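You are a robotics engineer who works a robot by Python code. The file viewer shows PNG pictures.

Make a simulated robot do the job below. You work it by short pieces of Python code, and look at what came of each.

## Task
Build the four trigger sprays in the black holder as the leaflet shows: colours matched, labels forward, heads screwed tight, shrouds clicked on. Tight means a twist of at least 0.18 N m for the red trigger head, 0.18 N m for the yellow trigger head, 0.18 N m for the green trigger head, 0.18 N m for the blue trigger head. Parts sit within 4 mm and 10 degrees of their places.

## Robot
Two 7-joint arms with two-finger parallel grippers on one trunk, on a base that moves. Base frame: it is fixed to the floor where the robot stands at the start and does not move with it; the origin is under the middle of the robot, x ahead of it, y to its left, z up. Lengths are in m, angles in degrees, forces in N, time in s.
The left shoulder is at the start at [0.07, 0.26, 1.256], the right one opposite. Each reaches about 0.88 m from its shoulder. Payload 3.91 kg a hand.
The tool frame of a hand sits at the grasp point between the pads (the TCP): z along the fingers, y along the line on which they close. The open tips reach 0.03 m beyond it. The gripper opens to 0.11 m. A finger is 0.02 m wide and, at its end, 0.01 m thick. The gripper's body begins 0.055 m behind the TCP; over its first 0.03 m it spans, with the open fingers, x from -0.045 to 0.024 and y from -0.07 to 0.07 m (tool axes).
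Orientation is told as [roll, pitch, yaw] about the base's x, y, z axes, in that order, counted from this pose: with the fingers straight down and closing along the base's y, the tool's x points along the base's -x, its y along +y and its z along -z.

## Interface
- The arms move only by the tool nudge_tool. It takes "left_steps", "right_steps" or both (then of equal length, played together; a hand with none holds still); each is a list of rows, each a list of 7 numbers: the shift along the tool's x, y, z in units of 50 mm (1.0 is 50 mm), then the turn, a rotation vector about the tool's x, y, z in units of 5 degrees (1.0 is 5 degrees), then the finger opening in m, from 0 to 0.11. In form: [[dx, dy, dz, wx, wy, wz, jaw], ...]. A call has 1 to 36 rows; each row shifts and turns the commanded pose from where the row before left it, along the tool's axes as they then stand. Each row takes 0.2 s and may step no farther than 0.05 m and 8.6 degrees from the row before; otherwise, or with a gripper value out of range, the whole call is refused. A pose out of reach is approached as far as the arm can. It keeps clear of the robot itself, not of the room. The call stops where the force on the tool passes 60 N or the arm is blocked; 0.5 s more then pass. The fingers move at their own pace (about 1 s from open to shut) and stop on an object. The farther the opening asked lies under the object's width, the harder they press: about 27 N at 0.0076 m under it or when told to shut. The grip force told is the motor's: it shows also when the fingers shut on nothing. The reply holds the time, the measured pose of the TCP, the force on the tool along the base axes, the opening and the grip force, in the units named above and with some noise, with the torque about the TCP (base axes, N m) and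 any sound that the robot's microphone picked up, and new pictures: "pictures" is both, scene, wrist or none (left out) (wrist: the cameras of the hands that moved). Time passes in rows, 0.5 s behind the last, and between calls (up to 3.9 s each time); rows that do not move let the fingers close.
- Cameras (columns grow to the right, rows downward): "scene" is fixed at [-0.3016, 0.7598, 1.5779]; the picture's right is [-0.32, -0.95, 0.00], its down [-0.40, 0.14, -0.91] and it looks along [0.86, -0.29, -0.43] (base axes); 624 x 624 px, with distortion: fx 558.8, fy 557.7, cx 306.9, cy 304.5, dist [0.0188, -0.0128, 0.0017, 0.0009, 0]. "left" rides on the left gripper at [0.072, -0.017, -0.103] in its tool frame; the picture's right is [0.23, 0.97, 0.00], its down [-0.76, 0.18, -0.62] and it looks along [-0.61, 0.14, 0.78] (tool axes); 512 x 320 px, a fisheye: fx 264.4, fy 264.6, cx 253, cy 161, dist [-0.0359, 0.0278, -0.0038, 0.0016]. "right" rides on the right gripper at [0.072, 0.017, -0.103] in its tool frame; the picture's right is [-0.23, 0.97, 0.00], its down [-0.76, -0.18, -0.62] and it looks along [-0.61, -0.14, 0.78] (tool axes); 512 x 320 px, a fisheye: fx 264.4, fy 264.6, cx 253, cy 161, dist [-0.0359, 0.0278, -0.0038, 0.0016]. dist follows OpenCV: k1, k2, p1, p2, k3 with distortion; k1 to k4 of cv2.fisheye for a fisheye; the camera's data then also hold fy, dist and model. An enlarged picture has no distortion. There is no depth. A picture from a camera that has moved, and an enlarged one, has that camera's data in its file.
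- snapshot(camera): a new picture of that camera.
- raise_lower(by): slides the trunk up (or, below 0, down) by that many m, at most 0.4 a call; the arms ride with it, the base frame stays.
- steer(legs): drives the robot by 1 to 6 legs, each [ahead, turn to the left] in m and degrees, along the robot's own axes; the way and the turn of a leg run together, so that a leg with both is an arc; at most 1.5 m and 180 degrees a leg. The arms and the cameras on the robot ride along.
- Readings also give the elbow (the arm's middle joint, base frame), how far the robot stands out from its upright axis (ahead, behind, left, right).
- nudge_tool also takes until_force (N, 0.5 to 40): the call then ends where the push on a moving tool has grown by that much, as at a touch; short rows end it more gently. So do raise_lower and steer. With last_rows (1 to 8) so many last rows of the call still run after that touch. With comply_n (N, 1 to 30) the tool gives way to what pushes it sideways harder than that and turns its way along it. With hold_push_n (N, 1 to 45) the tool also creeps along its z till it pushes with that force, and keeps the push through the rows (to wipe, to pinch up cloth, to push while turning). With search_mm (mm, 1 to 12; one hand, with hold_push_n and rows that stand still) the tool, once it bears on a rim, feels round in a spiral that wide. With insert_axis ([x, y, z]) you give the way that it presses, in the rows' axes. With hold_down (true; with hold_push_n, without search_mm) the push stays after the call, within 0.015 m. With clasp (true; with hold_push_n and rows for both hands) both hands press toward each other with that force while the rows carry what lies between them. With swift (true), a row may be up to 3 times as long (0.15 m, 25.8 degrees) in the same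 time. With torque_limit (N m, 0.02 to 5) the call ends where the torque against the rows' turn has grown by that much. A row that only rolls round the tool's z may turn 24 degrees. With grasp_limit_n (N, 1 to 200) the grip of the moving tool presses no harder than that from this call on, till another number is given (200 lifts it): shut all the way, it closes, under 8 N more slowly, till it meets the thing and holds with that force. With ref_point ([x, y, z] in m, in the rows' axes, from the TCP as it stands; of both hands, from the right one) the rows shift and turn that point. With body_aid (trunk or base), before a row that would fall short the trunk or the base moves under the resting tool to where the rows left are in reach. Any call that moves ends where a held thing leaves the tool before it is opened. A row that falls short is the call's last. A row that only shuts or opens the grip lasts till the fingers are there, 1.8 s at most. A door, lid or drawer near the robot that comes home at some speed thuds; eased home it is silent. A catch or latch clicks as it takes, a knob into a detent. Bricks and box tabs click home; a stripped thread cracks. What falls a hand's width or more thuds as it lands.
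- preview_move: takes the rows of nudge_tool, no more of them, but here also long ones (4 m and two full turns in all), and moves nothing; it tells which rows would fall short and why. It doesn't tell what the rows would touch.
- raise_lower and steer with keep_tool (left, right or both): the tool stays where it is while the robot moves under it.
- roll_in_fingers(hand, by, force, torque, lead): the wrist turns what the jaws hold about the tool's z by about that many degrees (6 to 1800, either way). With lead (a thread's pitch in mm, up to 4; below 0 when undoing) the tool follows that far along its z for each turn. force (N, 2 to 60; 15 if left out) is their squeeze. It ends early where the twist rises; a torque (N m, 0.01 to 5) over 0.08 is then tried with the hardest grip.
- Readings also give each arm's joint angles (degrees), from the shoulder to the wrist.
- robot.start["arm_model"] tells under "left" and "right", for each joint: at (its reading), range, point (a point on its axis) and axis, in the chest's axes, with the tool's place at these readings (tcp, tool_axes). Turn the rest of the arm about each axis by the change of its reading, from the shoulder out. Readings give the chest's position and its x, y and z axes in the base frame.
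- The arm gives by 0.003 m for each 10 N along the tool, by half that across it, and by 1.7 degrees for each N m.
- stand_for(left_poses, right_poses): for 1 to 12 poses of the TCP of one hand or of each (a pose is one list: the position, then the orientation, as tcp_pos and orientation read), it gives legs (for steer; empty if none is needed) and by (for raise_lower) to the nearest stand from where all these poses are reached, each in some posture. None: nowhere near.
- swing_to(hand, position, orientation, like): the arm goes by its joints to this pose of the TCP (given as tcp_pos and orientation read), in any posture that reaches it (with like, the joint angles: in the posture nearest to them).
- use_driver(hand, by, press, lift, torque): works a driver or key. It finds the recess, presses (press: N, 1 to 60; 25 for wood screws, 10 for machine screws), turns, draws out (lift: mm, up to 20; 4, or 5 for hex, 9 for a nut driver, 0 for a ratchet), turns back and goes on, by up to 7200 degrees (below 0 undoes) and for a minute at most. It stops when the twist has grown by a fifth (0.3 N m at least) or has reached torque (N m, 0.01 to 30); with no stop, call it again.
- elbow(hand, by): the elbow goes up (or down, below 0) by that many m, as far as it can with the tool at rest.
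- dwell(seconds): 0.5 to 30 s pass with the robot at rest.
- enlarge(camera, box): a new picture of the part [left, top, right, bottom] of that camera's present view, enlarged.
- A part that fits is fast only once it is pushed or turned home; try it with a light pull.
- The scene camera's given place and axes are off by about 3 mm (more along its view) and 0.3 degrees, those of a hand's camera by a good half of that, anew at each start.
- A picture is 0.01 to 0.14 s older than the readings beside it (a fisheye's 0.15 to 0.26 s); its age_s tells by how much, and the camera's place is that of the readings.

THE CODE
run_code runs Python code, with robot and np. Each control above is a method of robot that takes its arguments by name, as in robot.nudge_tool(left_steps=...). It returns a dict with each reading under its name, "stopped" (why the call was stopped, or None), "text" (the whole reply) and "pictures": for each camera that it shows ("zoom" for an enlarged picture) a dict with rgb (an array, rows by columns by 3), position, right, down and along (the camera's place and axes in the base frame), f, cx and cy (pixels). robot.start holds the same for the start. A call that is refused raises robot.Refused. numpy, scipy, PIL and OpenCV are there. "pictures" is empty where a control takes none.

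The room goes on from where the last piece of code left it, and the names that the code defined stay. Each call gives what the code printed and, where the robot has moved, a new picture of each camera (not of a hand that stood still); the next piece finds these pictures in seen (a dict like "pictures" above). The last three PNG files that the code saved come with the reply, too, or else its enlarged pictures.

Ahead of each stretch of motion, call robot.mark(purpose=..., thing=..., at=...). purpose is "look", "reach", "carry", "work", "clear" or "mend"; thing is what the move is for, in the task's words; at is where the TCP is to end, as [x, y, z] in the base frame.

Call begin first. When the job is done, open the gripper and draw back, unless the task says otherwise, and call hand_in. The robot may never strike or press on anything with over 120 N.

Request:
begin()

```text
The code runs in /workdir/runs/start0.
time_s: 0.0
left_tcp_pos: [0.413, 0.4301, 1.3089]
left_orientation: [-0.1, 0.0, 0.1]
left_contact_force: [-0.2, 0.1, 0.0]
left_torque: [-0.01, 0.02, -0.04]
left_finger_gap: 0.11
left_gripper_force: 0.0
left_joint angles: [-9.9, 146.4, 19.1, 104.9, -71.1, 52.8, 129.7]
left_elbow: [0.1533, 0.4633, 1.5636]
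right_tcp_pos: [0.4536, 0.0537, 1.2873]
right_orientation: [0.0, -0.1, 0.0]
right_contact_force: [0.7, 0.4, 0.3]
right_torque: [-0.01, -0.02, 0.03]
right_finger_gap: 0.1099
right_gripper_force: 0.2
right_joint angles: [136.9, -10.3, -102.3, 74.5, -83.6, 49.9, 172.5]
right_elbow: [0.3265, -0.164, 1.5194]
trunk travel left (down, up): [-0.766, 0.174]
robot x, y, heading: [-0.0013, -0.0013, -0.0]
stands out: [0.502, 0.284, 0.542, 0.326]
chest position: [0.0001, -0.0004, 1.2552]
chest axes: [[1.0, 0.0, -0.0001], [0.0, 1.0, -0.0002], [0.0001, 0.0002, 1.0]]
at 0 s; pictures: scene, right, left
```

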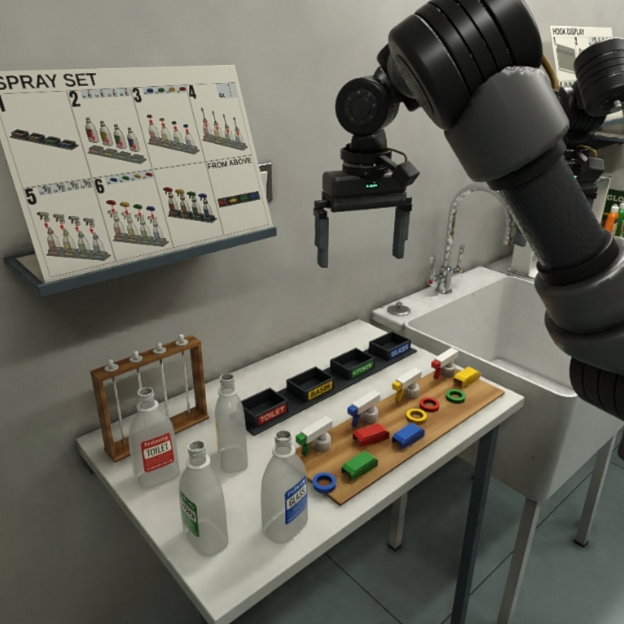

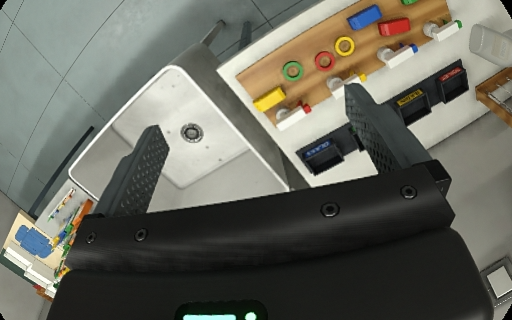

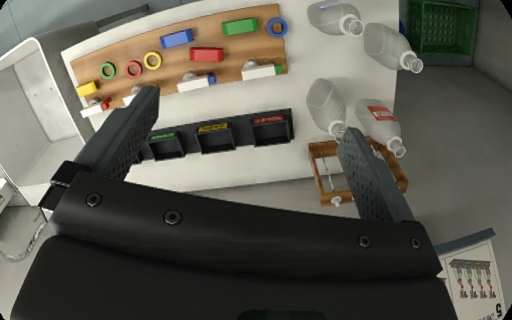

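```python
import numpy as np, cv2
from PIL import Image
print(robot.start.keys())
print(robot.start['arm_model'])
def save(rgb,name): Image.fromarray(np.asarray(rgb).astype(np.uint8)).save(name)
r=robot.enlarge(camera='scene',box=[0,60,280,300])
print(r.keys()); p=r['pictures']['zoom']; print({k:(v if k!='rgb' else v.shape) for k,v in p.items()})
print({k:(v if k!='rgb' else v.shape) for k,v in robot.start['pictures']['left'].items()})
r=robot.enlarge(camera='scene',box=[0,80,140,190])
r=robot.enlarge(camera='scene',box=[120,70,260,180])
```

```text
dict_keys(['stopped', 'text', 'time_s', 'left_tcp_pos', 'left_orientation', 'left_contact_force', 'left_torque', 'left_finger_gap', 'left_gripper_force', 'left_joint angles', 'left_elbow', 'right_tcp_pos', 'right_orientation', 'right_contact_force', 'right_torque', 'right_finger_gap', 'right_gripper_force', 'right_joint angles', 'right_elbow', 'trunk travel left (down, up)', 'robot x, y, heading', 'stands out', 'chest position', 'chest axes', 'pictures', 'arm_model'])
{'left': {'at': [-9.94, 146.36, 19.12, 104.89, -71.12, 52.8, 129.68], 'range': [[-66.0, 170.0], [-23.0, 147.0], [-147.0, 147.0], [2.0, 144.0], [-84.0, 84.0], [-115.0, 115.0], [-172.0, 172.0]], 'point': [[0.0698, 0.1875, 0.0001], [0.0698, 0.2599, 0.0001], [0.0861, 0.3227, 0.0932], [0.154, 0.461, 0.311], [0.3732, 0.3812, 0.2903], [0.4126, 0.4288, 0.2434], [0.4126, 0.4288, 0.1884]], 'axis': [[0.0, -1.0, -0.0002], [0.985, 0.0, -0.1725], [-0.1436, -0.5538, -0.8201], [0.2324, 0.7867, -0.5719], [-0.3859, -0.4652, -0.7967], [-0.7696, 0.6386, -0.0001], [-0.0002, -0.0001, 1.0]], 'slides': [False, False, False, False, False, False, False], 'tcp': [0.4126, 0.4288, 0.0534], 'tool_axes': [[-1.0, 0.0, -0.0002], [0.0, 1.0, 0.0001], [0.0002, 0.0001, -1.0]]}, 'right': {'at': [136.86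, -10.29, -102.28, 74.52, -83.65, 49.88, 172.46], 'range': [[-66.0, 170.0], [-23.0, 147.0], [-147.0, 147.0], [2.0, 144.0], [-84.0, 84.0], [-115.0, 115.0], [-172.0, 172.0]], 'point': [[0.0698, -0.1881, 0.0], [0.0698, -0.2604, 0.0], [0.1462, -0.2402, 0.0815], [0.3255, -0.1631, 0.2633], [0.395, 0.0604, 0.2705], [0.4538, 0.0526, 0.2206], [0.4538, 0.0526, 0.1656]], 'axis': [[0.0, -1.0, -0.0002], [0.7297, 0.0001, -0.6837], [0.6727, 0.1784, 0.718], [-0.739, 0.2092, 0.6404], [0.6387, -0.0847, 0.7648], [0.1312, 0.9914, 0.0003], [0.0002, 0.0002, -1.0]], 'slides': [False, False, False, False, False, False, False], 'tcp': [0.4538, 0.0526, 0.0306], 'tool_axes': [[-1.0, -0.0001, -0.0002], [-0.0001, 1.0, 0.0002], [0.0002, 0.0002, -1.0]]}}
dict_keys(['stopped', 'text', '2.24 times; it has an f, cx and cy of its own', 'pictures'])
{'position': array([-0.3016,  0.7598,  1.5779]), 'right': array([-0.322 , -0.9467,  0.    ]), 'down': array([-0.4027,  0.137 , -0.905 ]), 'along': array([ 0.8568, -0.2915, -0.4253]), 'f': 1249.0, 'cx': 684.1, 'cy': 590.5, 'age_s': 0.116, 'rgb': (624, 624, 3)}
{'position': array([0.3393, 0.4111, 1.4122]), 'right': array([-2.273e-01,  9.739e-01, -1.000e-04]), 'down': array([0.7625, 0.178 , 0.6221]), 'along': array([ 0.6059,  0.1414, -0.7829]), 'f': 264.4, 'cx': 253.0, 'cy': 161.0, 'fy': 264.6, 'dist': array([-0.0359,  0.0278, -0.0038,  0.0016]), 'model': 'fisheye', 'age_s': 0.198, 'rgb': (320, 512, 3)}
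at 0 s; pictures: 002_zoom.png, 003_zoom.png, 004_zoom.png
```

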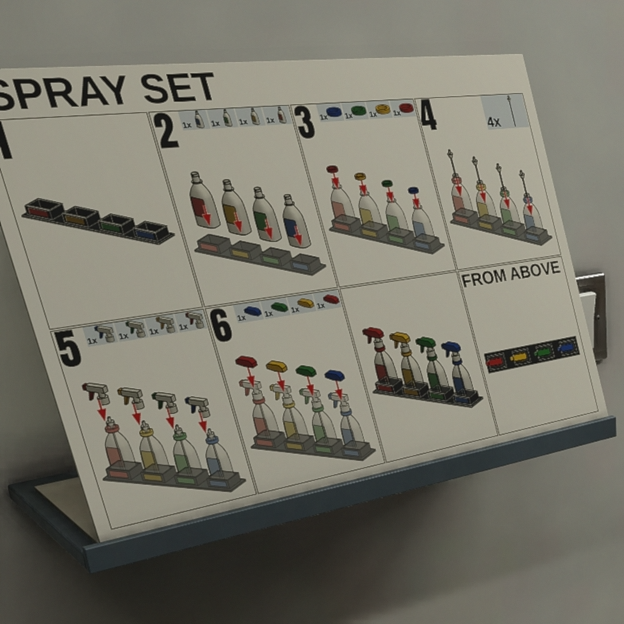

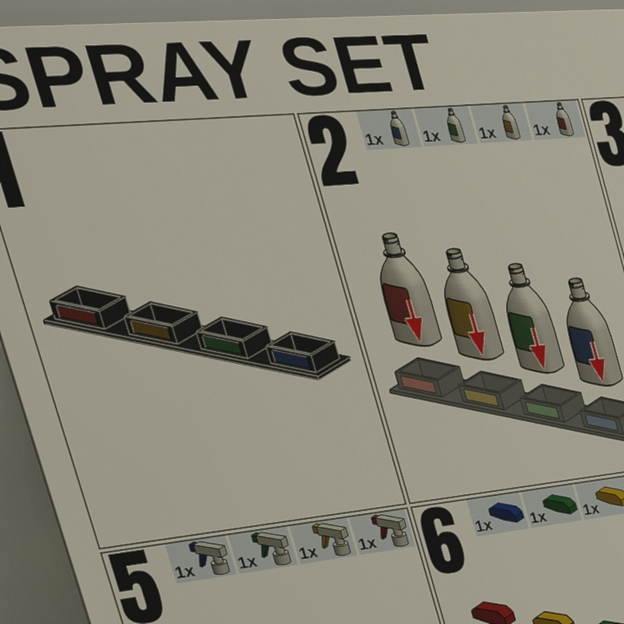

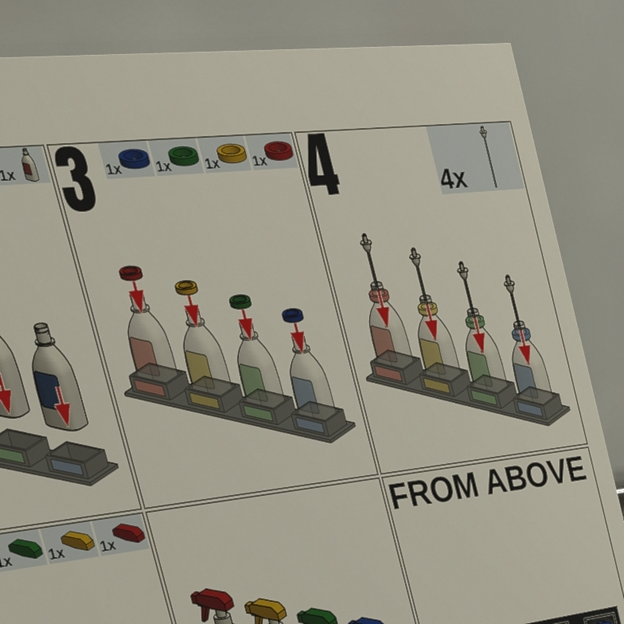

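```python
r=robot.enlarge(camera='scene',box=[20,175,124,279])
r=robot.enlarge(camera='scene',box=[90,160,194,264])
r=robot.enlarge(camera='scene',box=[160,145,264,249])
```

```text
at 0 s; pictures: 005_zoom.png, 006_zoom.png, 007_zoom.png
```

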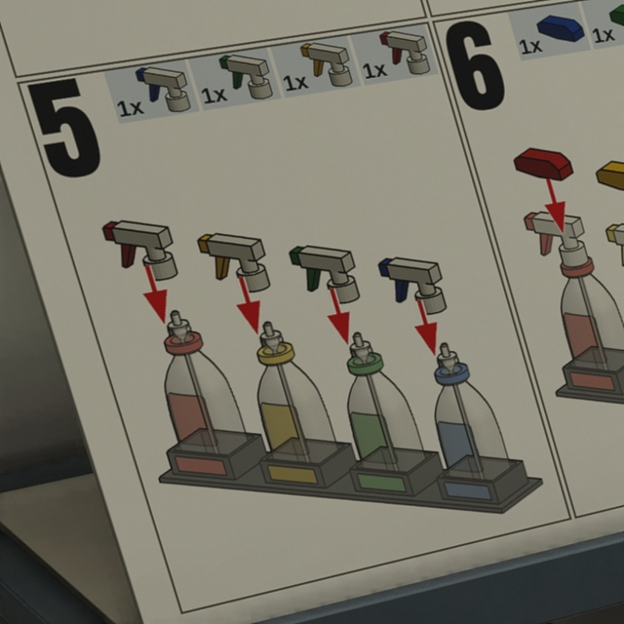

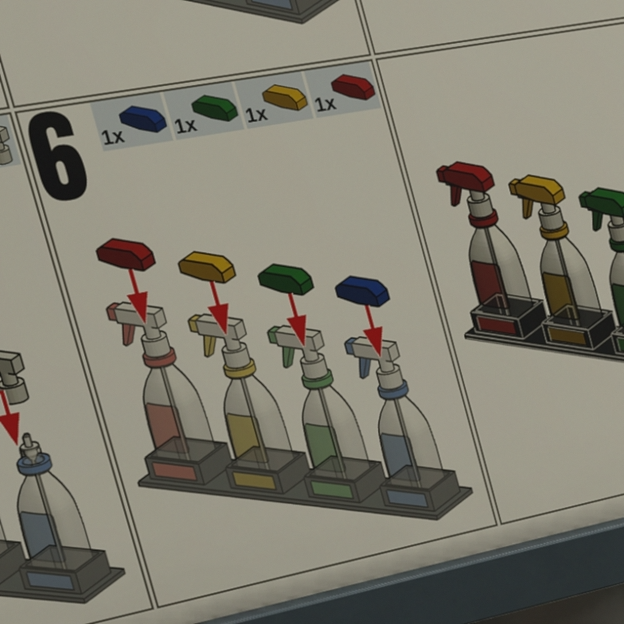

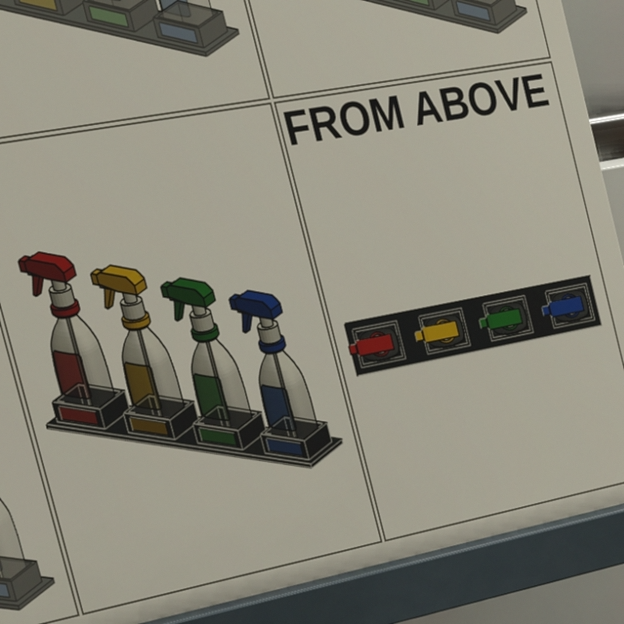

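```python
Z={}
Z['bott']=robot.enlarge(camera='scene',box=[80,325,320,565])['pictures']['zoom']
Z['hold']=robot.enlarge(camera='scene',box=[230,290,430,490])['pictures']['zoom']
Z['board']=robot.enlarge(camera='scene',box=[285,310,505,530])['pictures']['zoom']
```

```text
at 0 s; pictures: 008_zoom.png, 009_zoom.png, 010_zoom.png
```

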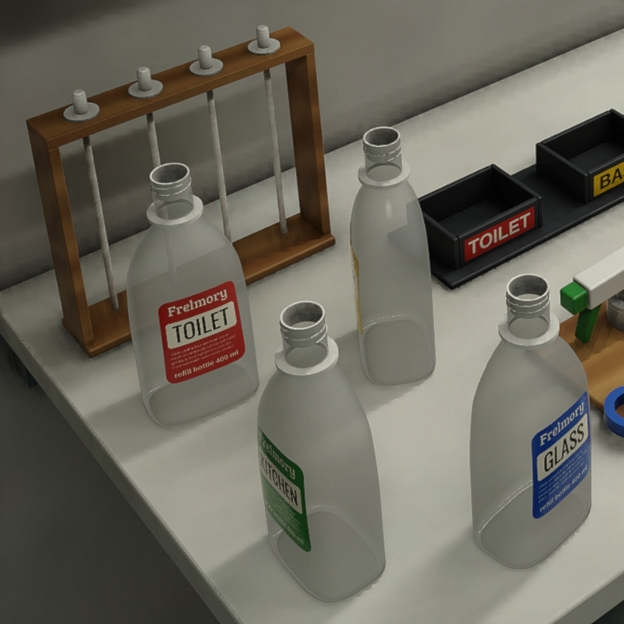

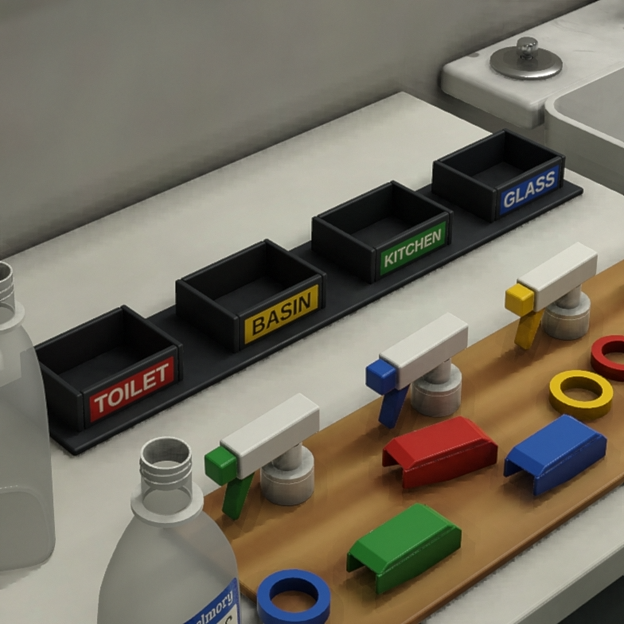

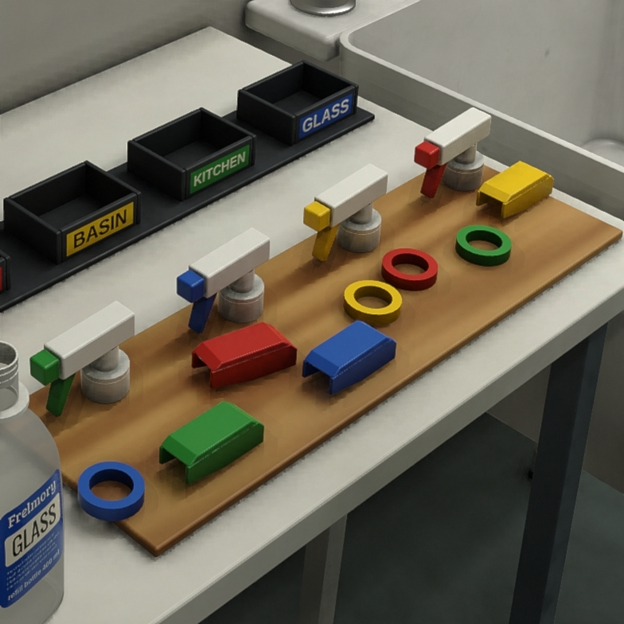

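```python
from scipy.spatial.transform import Rotation as Rot
def ray(p,u,v):
    x=(u-p['cx'])/p['f']; y=(v-p['cy'])/p.get('fy',p['f'])
    if 'dist' in p and p['dist'] is not None:
        K=np.array([[p['f'],0,p['cx']],[0,p.get('fy',p['f']),p['cy']],[0,0,1.]])
        pt=np.array([[[u,v]]],float)
        if p.get('model')=='fisheye': x,y=cv2.fisheye.undistortPoints(pt,K,np.array(p['dist'],float))[0,0]
        else: x,y=cv2.undistortPoints(pt,K,np.array(p['dist'],float))[0,0]
    d=x*np.array(p['right'])+y*np.array(p['down'])+np.array(p['along'])
    return np.array(p['position'],float), d/np.linalg.norm(d)
def proj(p,P):
    P=np.atleast_2d(np.array(P,float))
    q=(P-p['position'])@np.array([p['right'],p['down'],p['along']]).T
    K=np.array([[p['f'],0,p['cx']],[0,p.get('fy',p['f']),p['cy']],[0,0,1.]])
    if 'dist' in p and p['dist'] is not None:
        if p.get('model')=='fisheye': uv=cv2.fisheye.projectPoints(q.reshape(-1,1,3),np.zeros(3),np.zeros(3),K,np.array(p['dist'],float))[0]
        else: uv=cv2.projectPoints(q.reshape(-1,1,3),np.zeros(3),np.zeros(3),K,np.array(p['dist'],float))[0]
        return uv.reshape(-1,2)
    return np.c_[q[:,0]/q[:,2]*K[0,0]+K[0,2], q[:,1]/q[:,2]*K[1,1]+K[1,2]]
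def onz(p,u,v,z):
    o,d=ray(p,u,v); return o+d*(z-o[2])/d[2]
def tri(*obs):
    A=np.zeros((3,3));b=np.zeros(3);R=[]
    for p,u,v in obs:
        o,d=ray(p,u,v); M=np.eye(3)-np.outer(d,d); A+=M;b+=M@o;R.append((o,M))
    P=np.linalg.solve(A,b)
    return P,[round(float(np.linalg.norm(M@(P-o)))*1000,1) for o,M in R]
np.set_printoptions(precision=4,suppress=True,linewidth=160)
def zoom(cam,box): return robot.enlarge(camera=cam,box=[int(b) for b in box])['pictures']['zoom']
Z['Lb']=zoom('left',[290,0,450,160])
Z['Lh']=zoom('left',[140,0,300,160])
Z['Rh']=zoom('right',[230,0,410,180])
for k in ['Lb','Lh','Rh']: print({a:(v if a!='rgb' else v.shape) for a,v in Z[k].items()})
```

```text
{'position': array([0.3393, 0.4111, 1.4122]), 'right': array([-0.2273,  0.9739, -0.0001]), 'down': array([0.7625, 0.178 , 0.6221]), 'along': array([ 0.6059,  0.1414, -0.7829]), 'f': 514.4, 'cx': -72.7, 'cy': 495.6, 'age_s': 0.198, 'rgb': (512, 512, 3)}
{'position': array([0.3393, 0.4111, 1.4122]), 'right': array([-0.2273,  0.9739, -0.0001]), 'down': array([0.7625, 0.178 , 0.6221]), 'along': array([ 0.6059,  0.1414, -0.7829]), 'f': 671.9, 'cx': 366.4, 'cy': 514.5, 'age_s': 0.198, 'rgb': (512, 512, 3)}
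{'position': array([0.3804, 0.0693, 1.3907]), 'right': array([0.2273, 0.9739, 0.0003]), 'down': array([ 0.7609, -0.1778,  0.6241]), 'along': array([ 0.6078, -0.1416, -0.7813]), 'f': 559.3, 'cx': 56.9, 'cy': 465.5, 'age_s': 0.164, 'rgb': (512, 512, 3)}
at 0 s; pictures: 011_zoom.png, 012_zoom.png, 013_zoom.png
```

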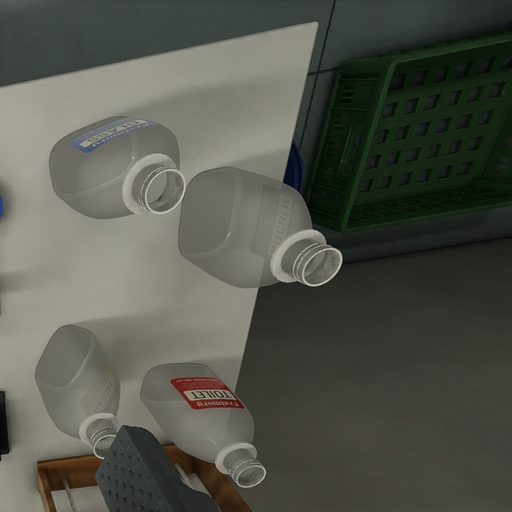

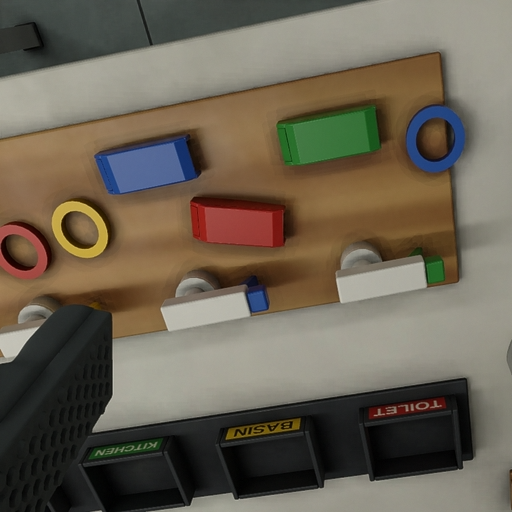

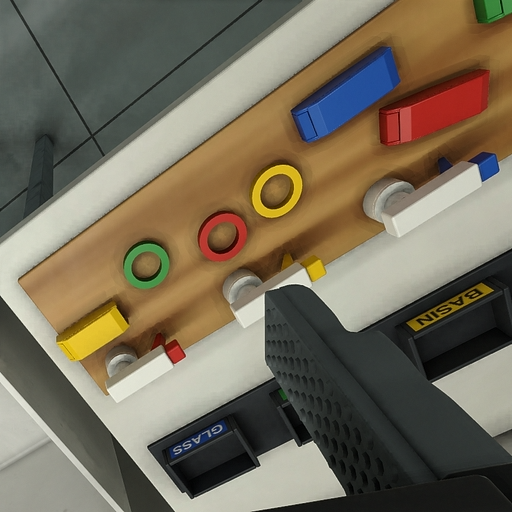

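```python
B,Lh,Rh,Lb,Bo,H=Z['board'],Z['Lh'],Z['Rh'],Z['Lb'],Z['bott'],Z['hold']
print('ring y',tri((B,373,297),(Lh,80,229),(Rh,277,190)))
print('ring r',tri((B,409,265),(Lh,21,250),(Rh,222,235)))
print('ring g',tri((B,483,241),(Rh,146,264)))
print('ring b',tri((B,111,485),(Lh,436,138)))
print('board c',tri((B,157,549),(Lh,440,53)), tri((B,622,232),(Rh,19,279)))
print('mouth r',tri((Bo,170,174),(Lb,250,475)))
print('mouth g',tri((Bo,303,314),(Lb,322,267)))
print('mouth b',tri((Bo,528,287),(Lb,165,191)))
print('holder corner',tri((H,73,447),(Lh,467,379)), tri((H,583,188),(Rh,147,446)))
S0=robot.start['pictures']['scene']; L0=robot.start['pictures']['left']; R0=robot.start['pictures']['right']
print('table corner',tri((S0,524,399),(R0,217,68),(L0,61,53)))
Z['h1']=zoom('scene',[225,355,329,459])
Z['h2']=zoom('scene',[320,300,424,404])
Z['Lh2']=zoom('left',[190,80,300,190])
```

```text
ring y (array([0.537 , 0.2293, 0.8674]), [2.6, 0.5, 2.1])
ring r (array([0.5649, 0.1824, 0.8659]), [3.3, 1.0, 2.8])
ring g (array([0.5752, 0.1114, 0.8665]), [2.5, 2.5])
ring b (array([0.4149, 0.4814, 0.8694]), [2.3, 2.3])
board c (array([0.3664, 0.4702, 0.8584]), [1.7, 1.7]) (array([ 0.5642, -0.0099,  0.8566]), [1.2, 1.2])
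mouth r (array([0.543 , 0.7612, 1.0361]), [2.6, 2.6])
mouth g (array([0.3733, 0.7001, 1.0373]), [2.3, 2.3])
mouth b (array([0.3566, 0.5718, 1.0367]), [2.3, 2.3])
holder corner (array([0.5952, 0.5662, 0.8607]), [3.0, 3.0]) (array([0.7947, 0.085 , 0.8559]), [2.6, 2.6])
table corner (array([ 0.5419, -0.0467,  0.8447]), [0.9, 3.5, 3.4])
at 0 s; pictures: 014_zoom.png, 015_zoom.png, 016_zoom.png
```

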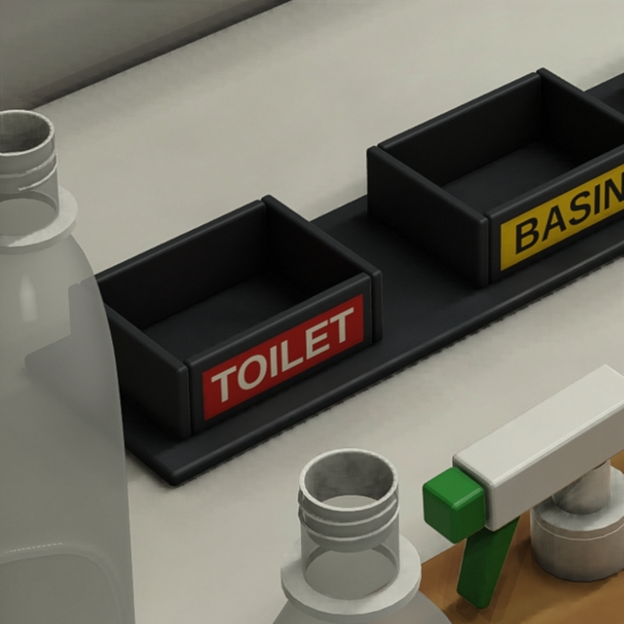

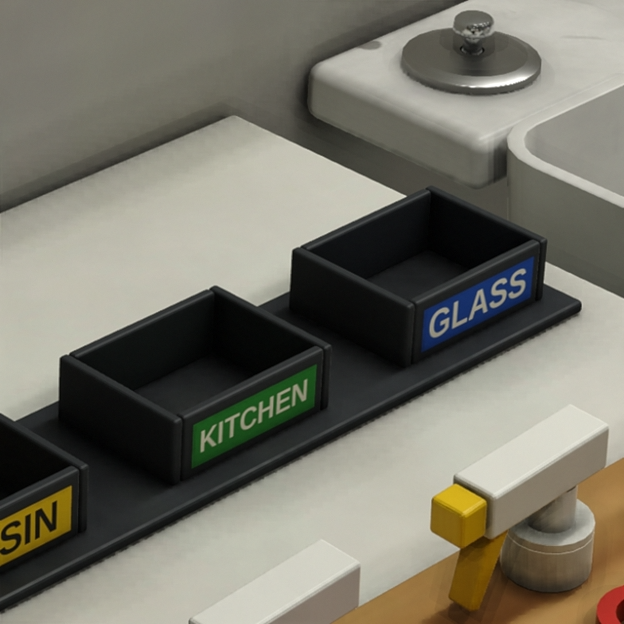

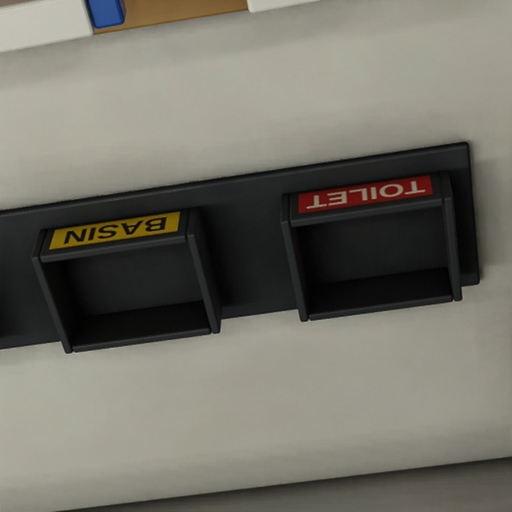

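```python
Z['t']=zoom('scene',[95,325,199,429])
Z['hd']=zoom('scene',[290,385,394,489])
Z['sh']=zoom('scene',[385,340,489,444])
```

```text
at 0 s; pictures: 017_zoom.png, 018_zoom.png, 019_zoom.png
```

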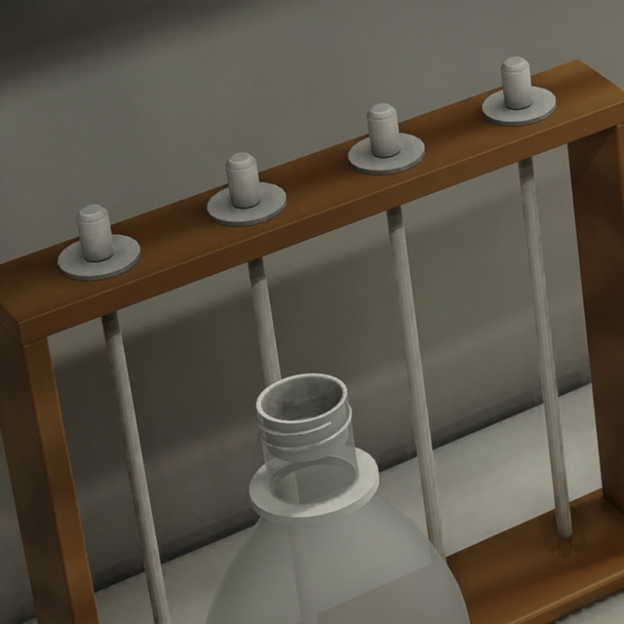

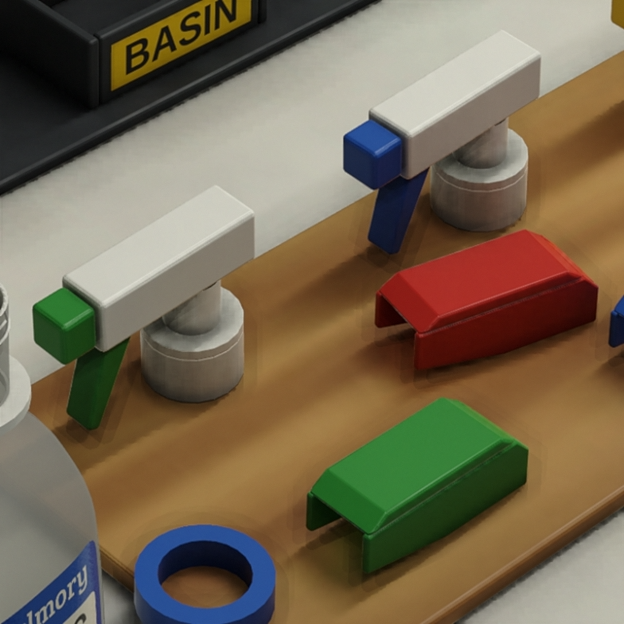

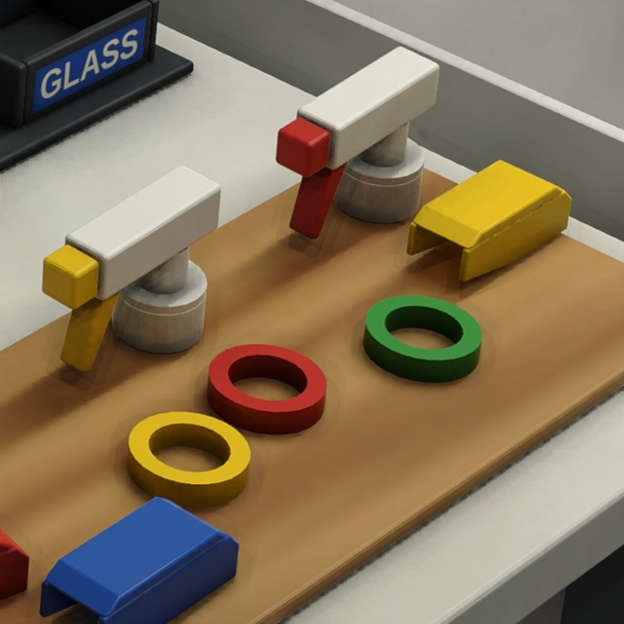

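```python
a=zoom('scene',[100,190,150,240])
a=zoom('scene',[160,180,210,230])
a=zoom('scene',[212,175,264,227])
```

```text
at 0 s; pictures: 020_zoom.png, 021_zoom.png, 022_zoom.png
```

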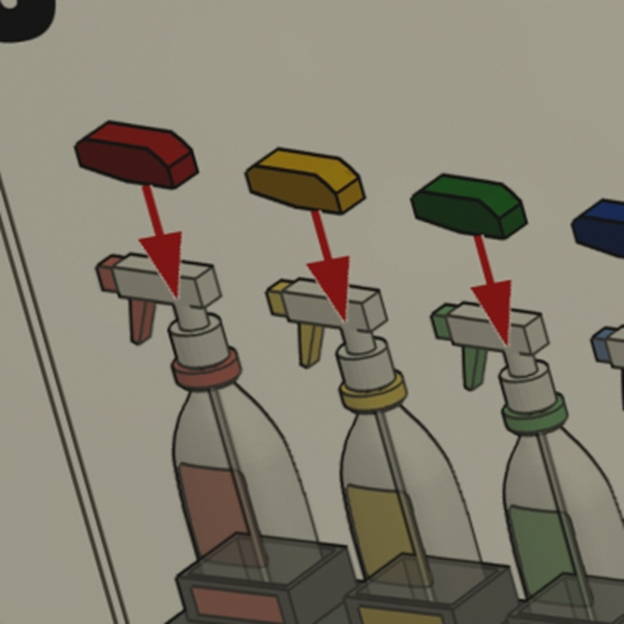

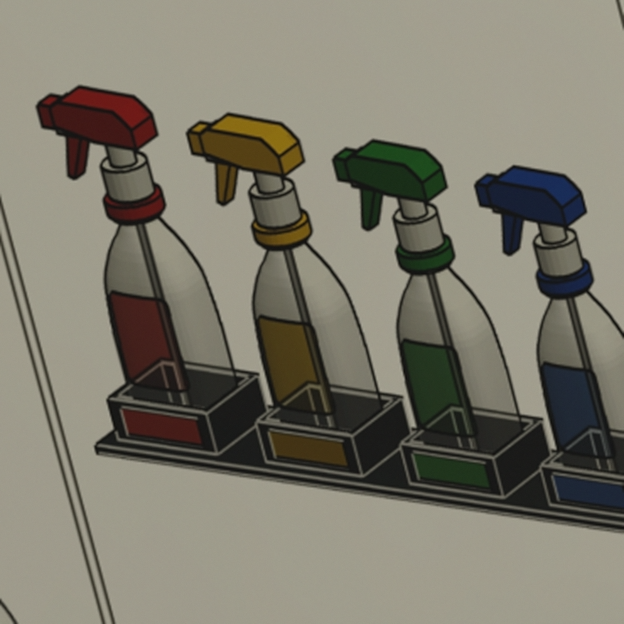

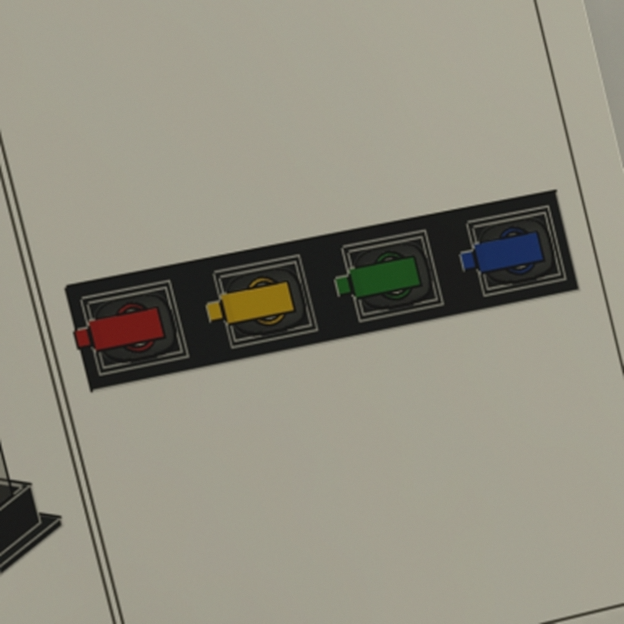

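```python
r=robot.snapshot(camera='left'); print(r['text']); print(r['pictures']['left']['position'],r['pictures']['left']['right'],r['pictures']['left']['along'])
for i in range(4):
    r=robot.dwell(seconds=0.5); s=robot.snapshot(camera='left')['pictures']['left']
    print(r['time_s'],r['left_tcp_pos'],r['left_orientation'],r['right_tcp_pos'],r['robot x, y, heading'],r['chest position'],s['position'],s['right'],s['along'])
print(r['text'])
```

```text
taken
[0.3393 0.4111 1.4122] [-0.2273  0.9739 -0.0001] [ 0.6059  0.1414 -0.7829]
0.5 [0.413, 0.4301, 1.3089] [-0.1, 0.0, 0.1] [0.4536, 0.0537, 1.2874] [-0.0013, -0.0013, -0.0] [0.0001, -0.0004, 1.2552] [0.3393 0.4111 1.4122] [-0.2273  0.9738 -0.0002] [ 0.6059  0.1413 -0.7829]
1.0 [0.413, 0.4301, 1.3089] [-0.1, 0.0, 0.1] [0.4536, 0.0537, 1.2874] [-0.0013, -0.0013, -0.0] [0.0001, -0.0004, 1.2552] [0.3393 0.4111 1.4122] [-0.2273  0.9739 -0.0001] [ 0.6059  0.1414 -0.7829]
1.5 [0.413, 0.4301, 1.3089] [-0.1, 0.0, 0.1] [0.4536, 0.0537, 1.2873] [-0.0013, -0.0013, -0.0] [0.0001, -0.0004, 1.2552] [0.3393 0.4111 1.4122] [-0.2273  0.9738 -0.0001] [ 0.6059  0.1413 -0.7829]
2.0 [0.413, 0.4301, 1.3089] [-0.1, 0.0, 0.1] [0.4536, 0.0537, 1.2874] [-0.0013, -0.0013, -0.0] [0.0001, -0.0004, 1.2552] [0.3393 0.4111 1.4122] [-0.2273  0.9739 -0.0001] [ 0.6059  0.1413 -0.7829]
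time_s: 2.0
left_tcp_pos: [0.413, 0.4301, 1.3089]
left_orientation: [-0.1, 0.0, 0.1]
left_contact_force: [-0.4, -0.2, -0.2]
left_mean force: [-0.01, 0.09, 0.08]
left_torque: [-0.02, -0.03, -0.01]
left_finger_gap: 0.11
left_gripper_force: 0.1
left_joint angles: [-9.9, 146.4, 19.1, 104.9, -71.1, 52.8, 129.7]
left_elbow: [0.1533, 0.4633, 1.5636]
right_tcp_pos: [0.4536, 0.0537, 1.2874]
right_orientation: [0.0, -0.1, 0.0]
right_contact_force: [-0.7, 0.4, -0.3]
right_mean force: [0.25, 0.27, -0.4]
right_torque: [0.0, -0.03, -0.02]
right_finger_gap: 0.1099
right_gripper_force: 0.2
right_joint angles: [136.9, -10.3, -102.3, 74.5, -83.6, 49.9, 172.5]
right_elbow: [0.3265, -0.164, 1.5194]
trunk travel left (down, up): [-0.766, 0.174]
robot x, y, heading: [-0.0013, -0.0013, -0.0]
stands out: [0.502, 0.284, 0.542, 0.326]
chest position: [0.0001, -0.0004, 1.2552]
chest axes: [[1.0, 0.0, -0.0001], [0.0, 1.0, -0.0002], [0.0001, 0.0002, 1.0]]
at 2 s; pictures: scene
```

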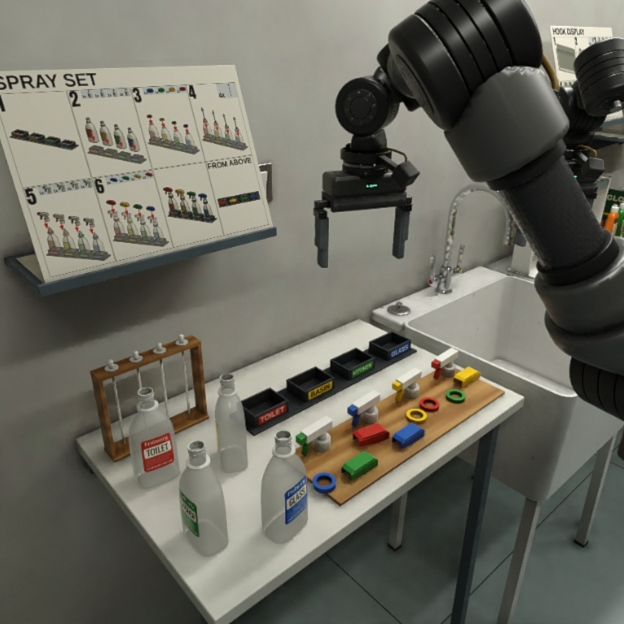

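```python
TH=np.radians(22.5)
def uv(P):
    P=np.array(P,float); c,s=np.cos(TH),np.sin(TH)
    return np.array([c*P[0]+s*P[1],-s*P[0]+c*P[1],P[2]])
def xy(Q):
    c,s=np.cos(TH),np.sin(TH)
    return np.array([c*Q[0]-s*Q[1],s*Q[0]+c*Q[1],Q[2]])
P,e=tri((S0,40,288),(L0,493,229)); print('shelf FL',P,uv(P),e)
zs=P[2]
print('shelf FR',uv(onz(S0,276,228,zs)),'shelf BL',uv(onz(S0,5,257,zs)))
for n,(a,b) in dict(FR=(524,399),BR=(360,320),BL=(76,439),F=(225,615)).items(): print(n,uv(onz(S0,a,b,0.85)))
print('FL',uv(onz(Lb,318,22,0.85)))
P,e=tri((S0,485,267),(R0,68,175)); print(uv(P),e)
for zz in (0.85,0.9,0.95):
    print(zz,'sink FL from right cam',uv(onz(R0,170,65,zz)),'scene',uv(onz(S0,578,408,zz)))
a=zoom('left',[300,100,430,230]); Z['Lt']=a
a=zoom('scene',[440,300,624,484])
a=zoom('right',[100,0,260,160])
```

```text
shelf FL [0.5232 0.8844 1.2502] [0.8218 0.6169 1.2502] [6.1, 6.1]
shelf FR [0.8396 0.1708 1.2502] shelf BL [1.0129 0.6137 1.2502]
FR [ 0.4796 -0.2416  0.85  ]
BR [ 0.9955 -0.2504  0.85  ]
BL [1.0037 0.5677 0.85  ]
F [0.4838 0.5559 0.85  ]
FL [0.4816 0.5674 0.85  ]
[ 0.4142 -0.0013  1.3302] [102.3, 102.3]
0.85 sink FL from right cam [ 0.4071 -0.3242  0.85  ] scene [ 0.3848 -0.2991  0.85  ]
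0.9 sink FL from right cam [ 0.4044 -0.3017  0.9   ] scene [ 0.3592 -0.2224  0.9   ]
0.95 sink FL from right cam [ 0.4017 -0.2793  0.95  ] scene [ 0.3336 -0.1457  0.95  ]
at 2 s; pictures: 033_zoom.png, 034_zoom.png, 035_zoom.png
```

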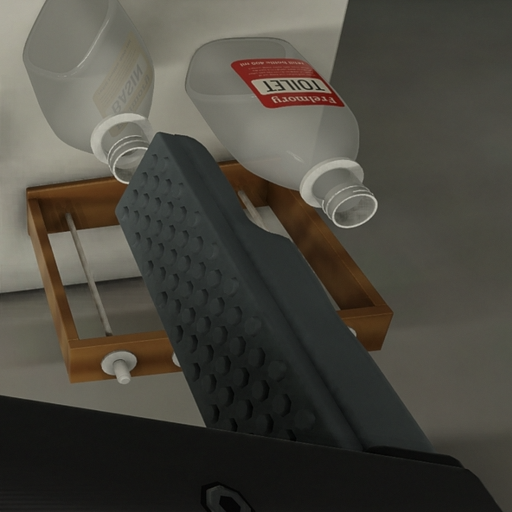

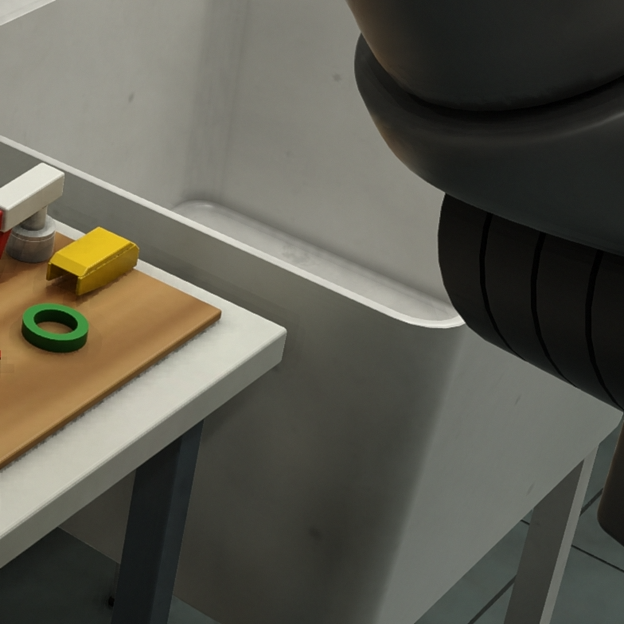

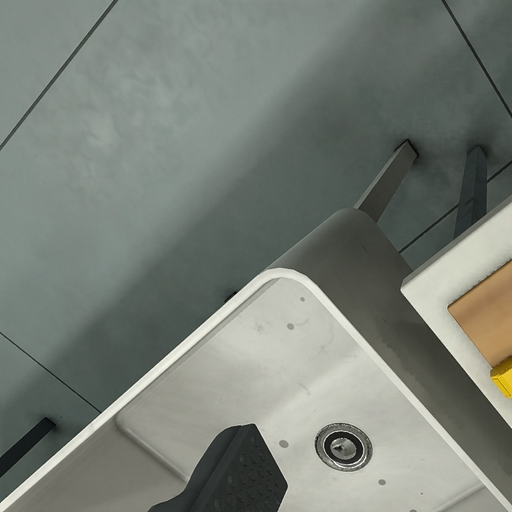

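```python
Z['Ls']=zoom('left',[412,200,512,320])
Z['Ss']=zoom('scene',[0,210,104,314])
Z['Ss2']=zoom('scene',[200,170,304,274])
```

```text
at 2 s; pictures: 036_zoom.png, 037_zoom.png, 038_zoom.png
```

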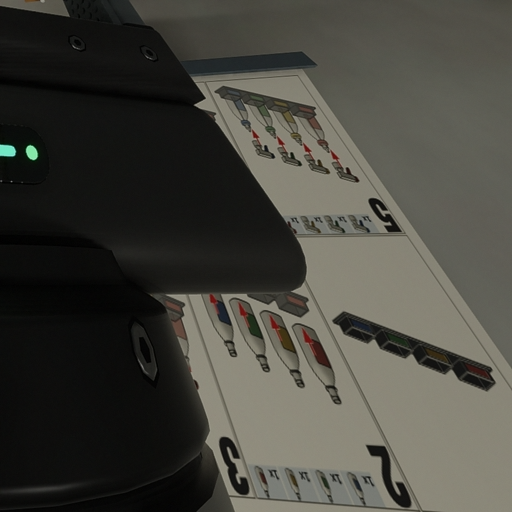

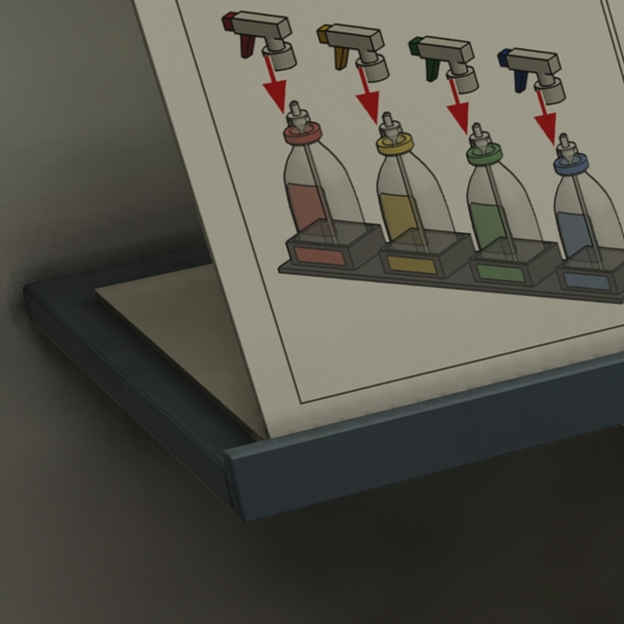

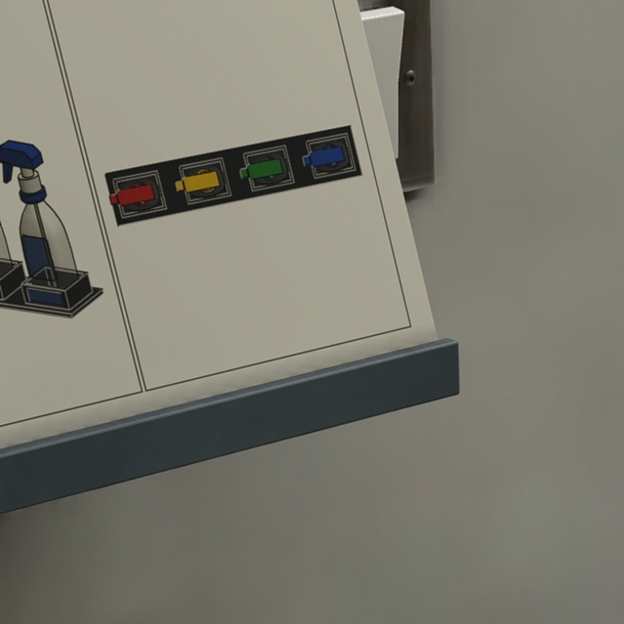

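```python
Ls,Ss,Ss2=Z['Ls'],Z['Ss'],Z['Ss2']
for a,b in [((230,455),(317,66)),((245,520),(303,52)),((301,403),(298,75))]:
    P,e=tri((Ss,*a),(Ls,*b)); print(uv(P),e)
P,e=tri((Ss,230,455),(Ls,317,66)); zs=P[2]
print('FR',uv(onz(Ss2,458,343,zs)))
# tubes
T=Z['t']; Lt=Z['Lt']
P,e=tri((T,515,62),(Lt,124,379)); print('tube4 top',uv(P),e); zt=P[2]
P,e=tri((T,519,103),(Lt,119,363)); print('tube4 flange',uv(P),e); zf=P[2]
P,e=tri((T,565,538),(Lt,69,215)); print('tube4 tip',uv(P),e)
for a in [(92,211),(241,159),(382,109),(515,62)]: print(uv(onz(T,*a,zt)))
for a in [(99,255),(247,202),(386,152),(519,103)]: print(uv(onz(T,*a,zf)))
P,e=tri((T,577,60),(Lt,72,382)); print('rack corner',uv(P),e)
```

```text
[0.825  0.6185 1.2575] [1.7, 1.7]
[0.8234 0.6187 1.2408] [1.8, 1.8]
[0.8325 0.5981 1.2629] [1.9, 1.9]
FR [0.8249 0.1813 1.2575]
tube4 top [0.9034 0.3625 1.0531] [2.5, 2.5]
tube4 flange [0.9033 0.3629 1.0382] [2.2, 2.2]
tube4 tip [0.9031 0.364  0.8651] [1.0, 1.0]
[0.9085 0.5065 1.0531]
[0.9081 0.4582 1.0531]
[0.9082 0.4097 1.0531]
[0.9081 0.3615 1.0531]
[0.9075 0.507  1.0382]
[0.9071 0.4587 1.0382]
[0.9069 0.4108 1.0382]
[0.9073 0.3621 1.0382]
rack corner [0.9202 0.3312 1.0363] [2.1, 2.1]
at 2 s; pictures: none, as the robot has not moved
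```

```python
Z['hand']=zoom('scene',[270,50,490,270])
Z['hand2']=zoom('scene',[310,120,420,230])
Z['rhand']=zoom('scene',[520,30,624,230])
p=Z['hand']
ch=np.array(robot.start['chest position'])
am=robot.start['arm_model']['left']
print(proj(p,np.array(am['point'])+ch), proj(p,np.array(am['tcp'])+ch))
print('depth',(np.array(am['point'][5])+ch-p['position'])@p['along'],p['f'])
```

```text
[[1180.3724  884.3363]
 [1037.6115  916.1596]
 [ 927.2838  697.9168]
 [ 553.3044   19.9673]
 [ 424.3067   58.2448]
 [ 284.0095  164.4514]
 [ 278.5534  284.4095]] [[266.4757 549.9474]]
depth 0.74234163 1583.5
at 2 s; pictures: 039_zoom.png, 040_zoom.png, 041_zoom.png
```

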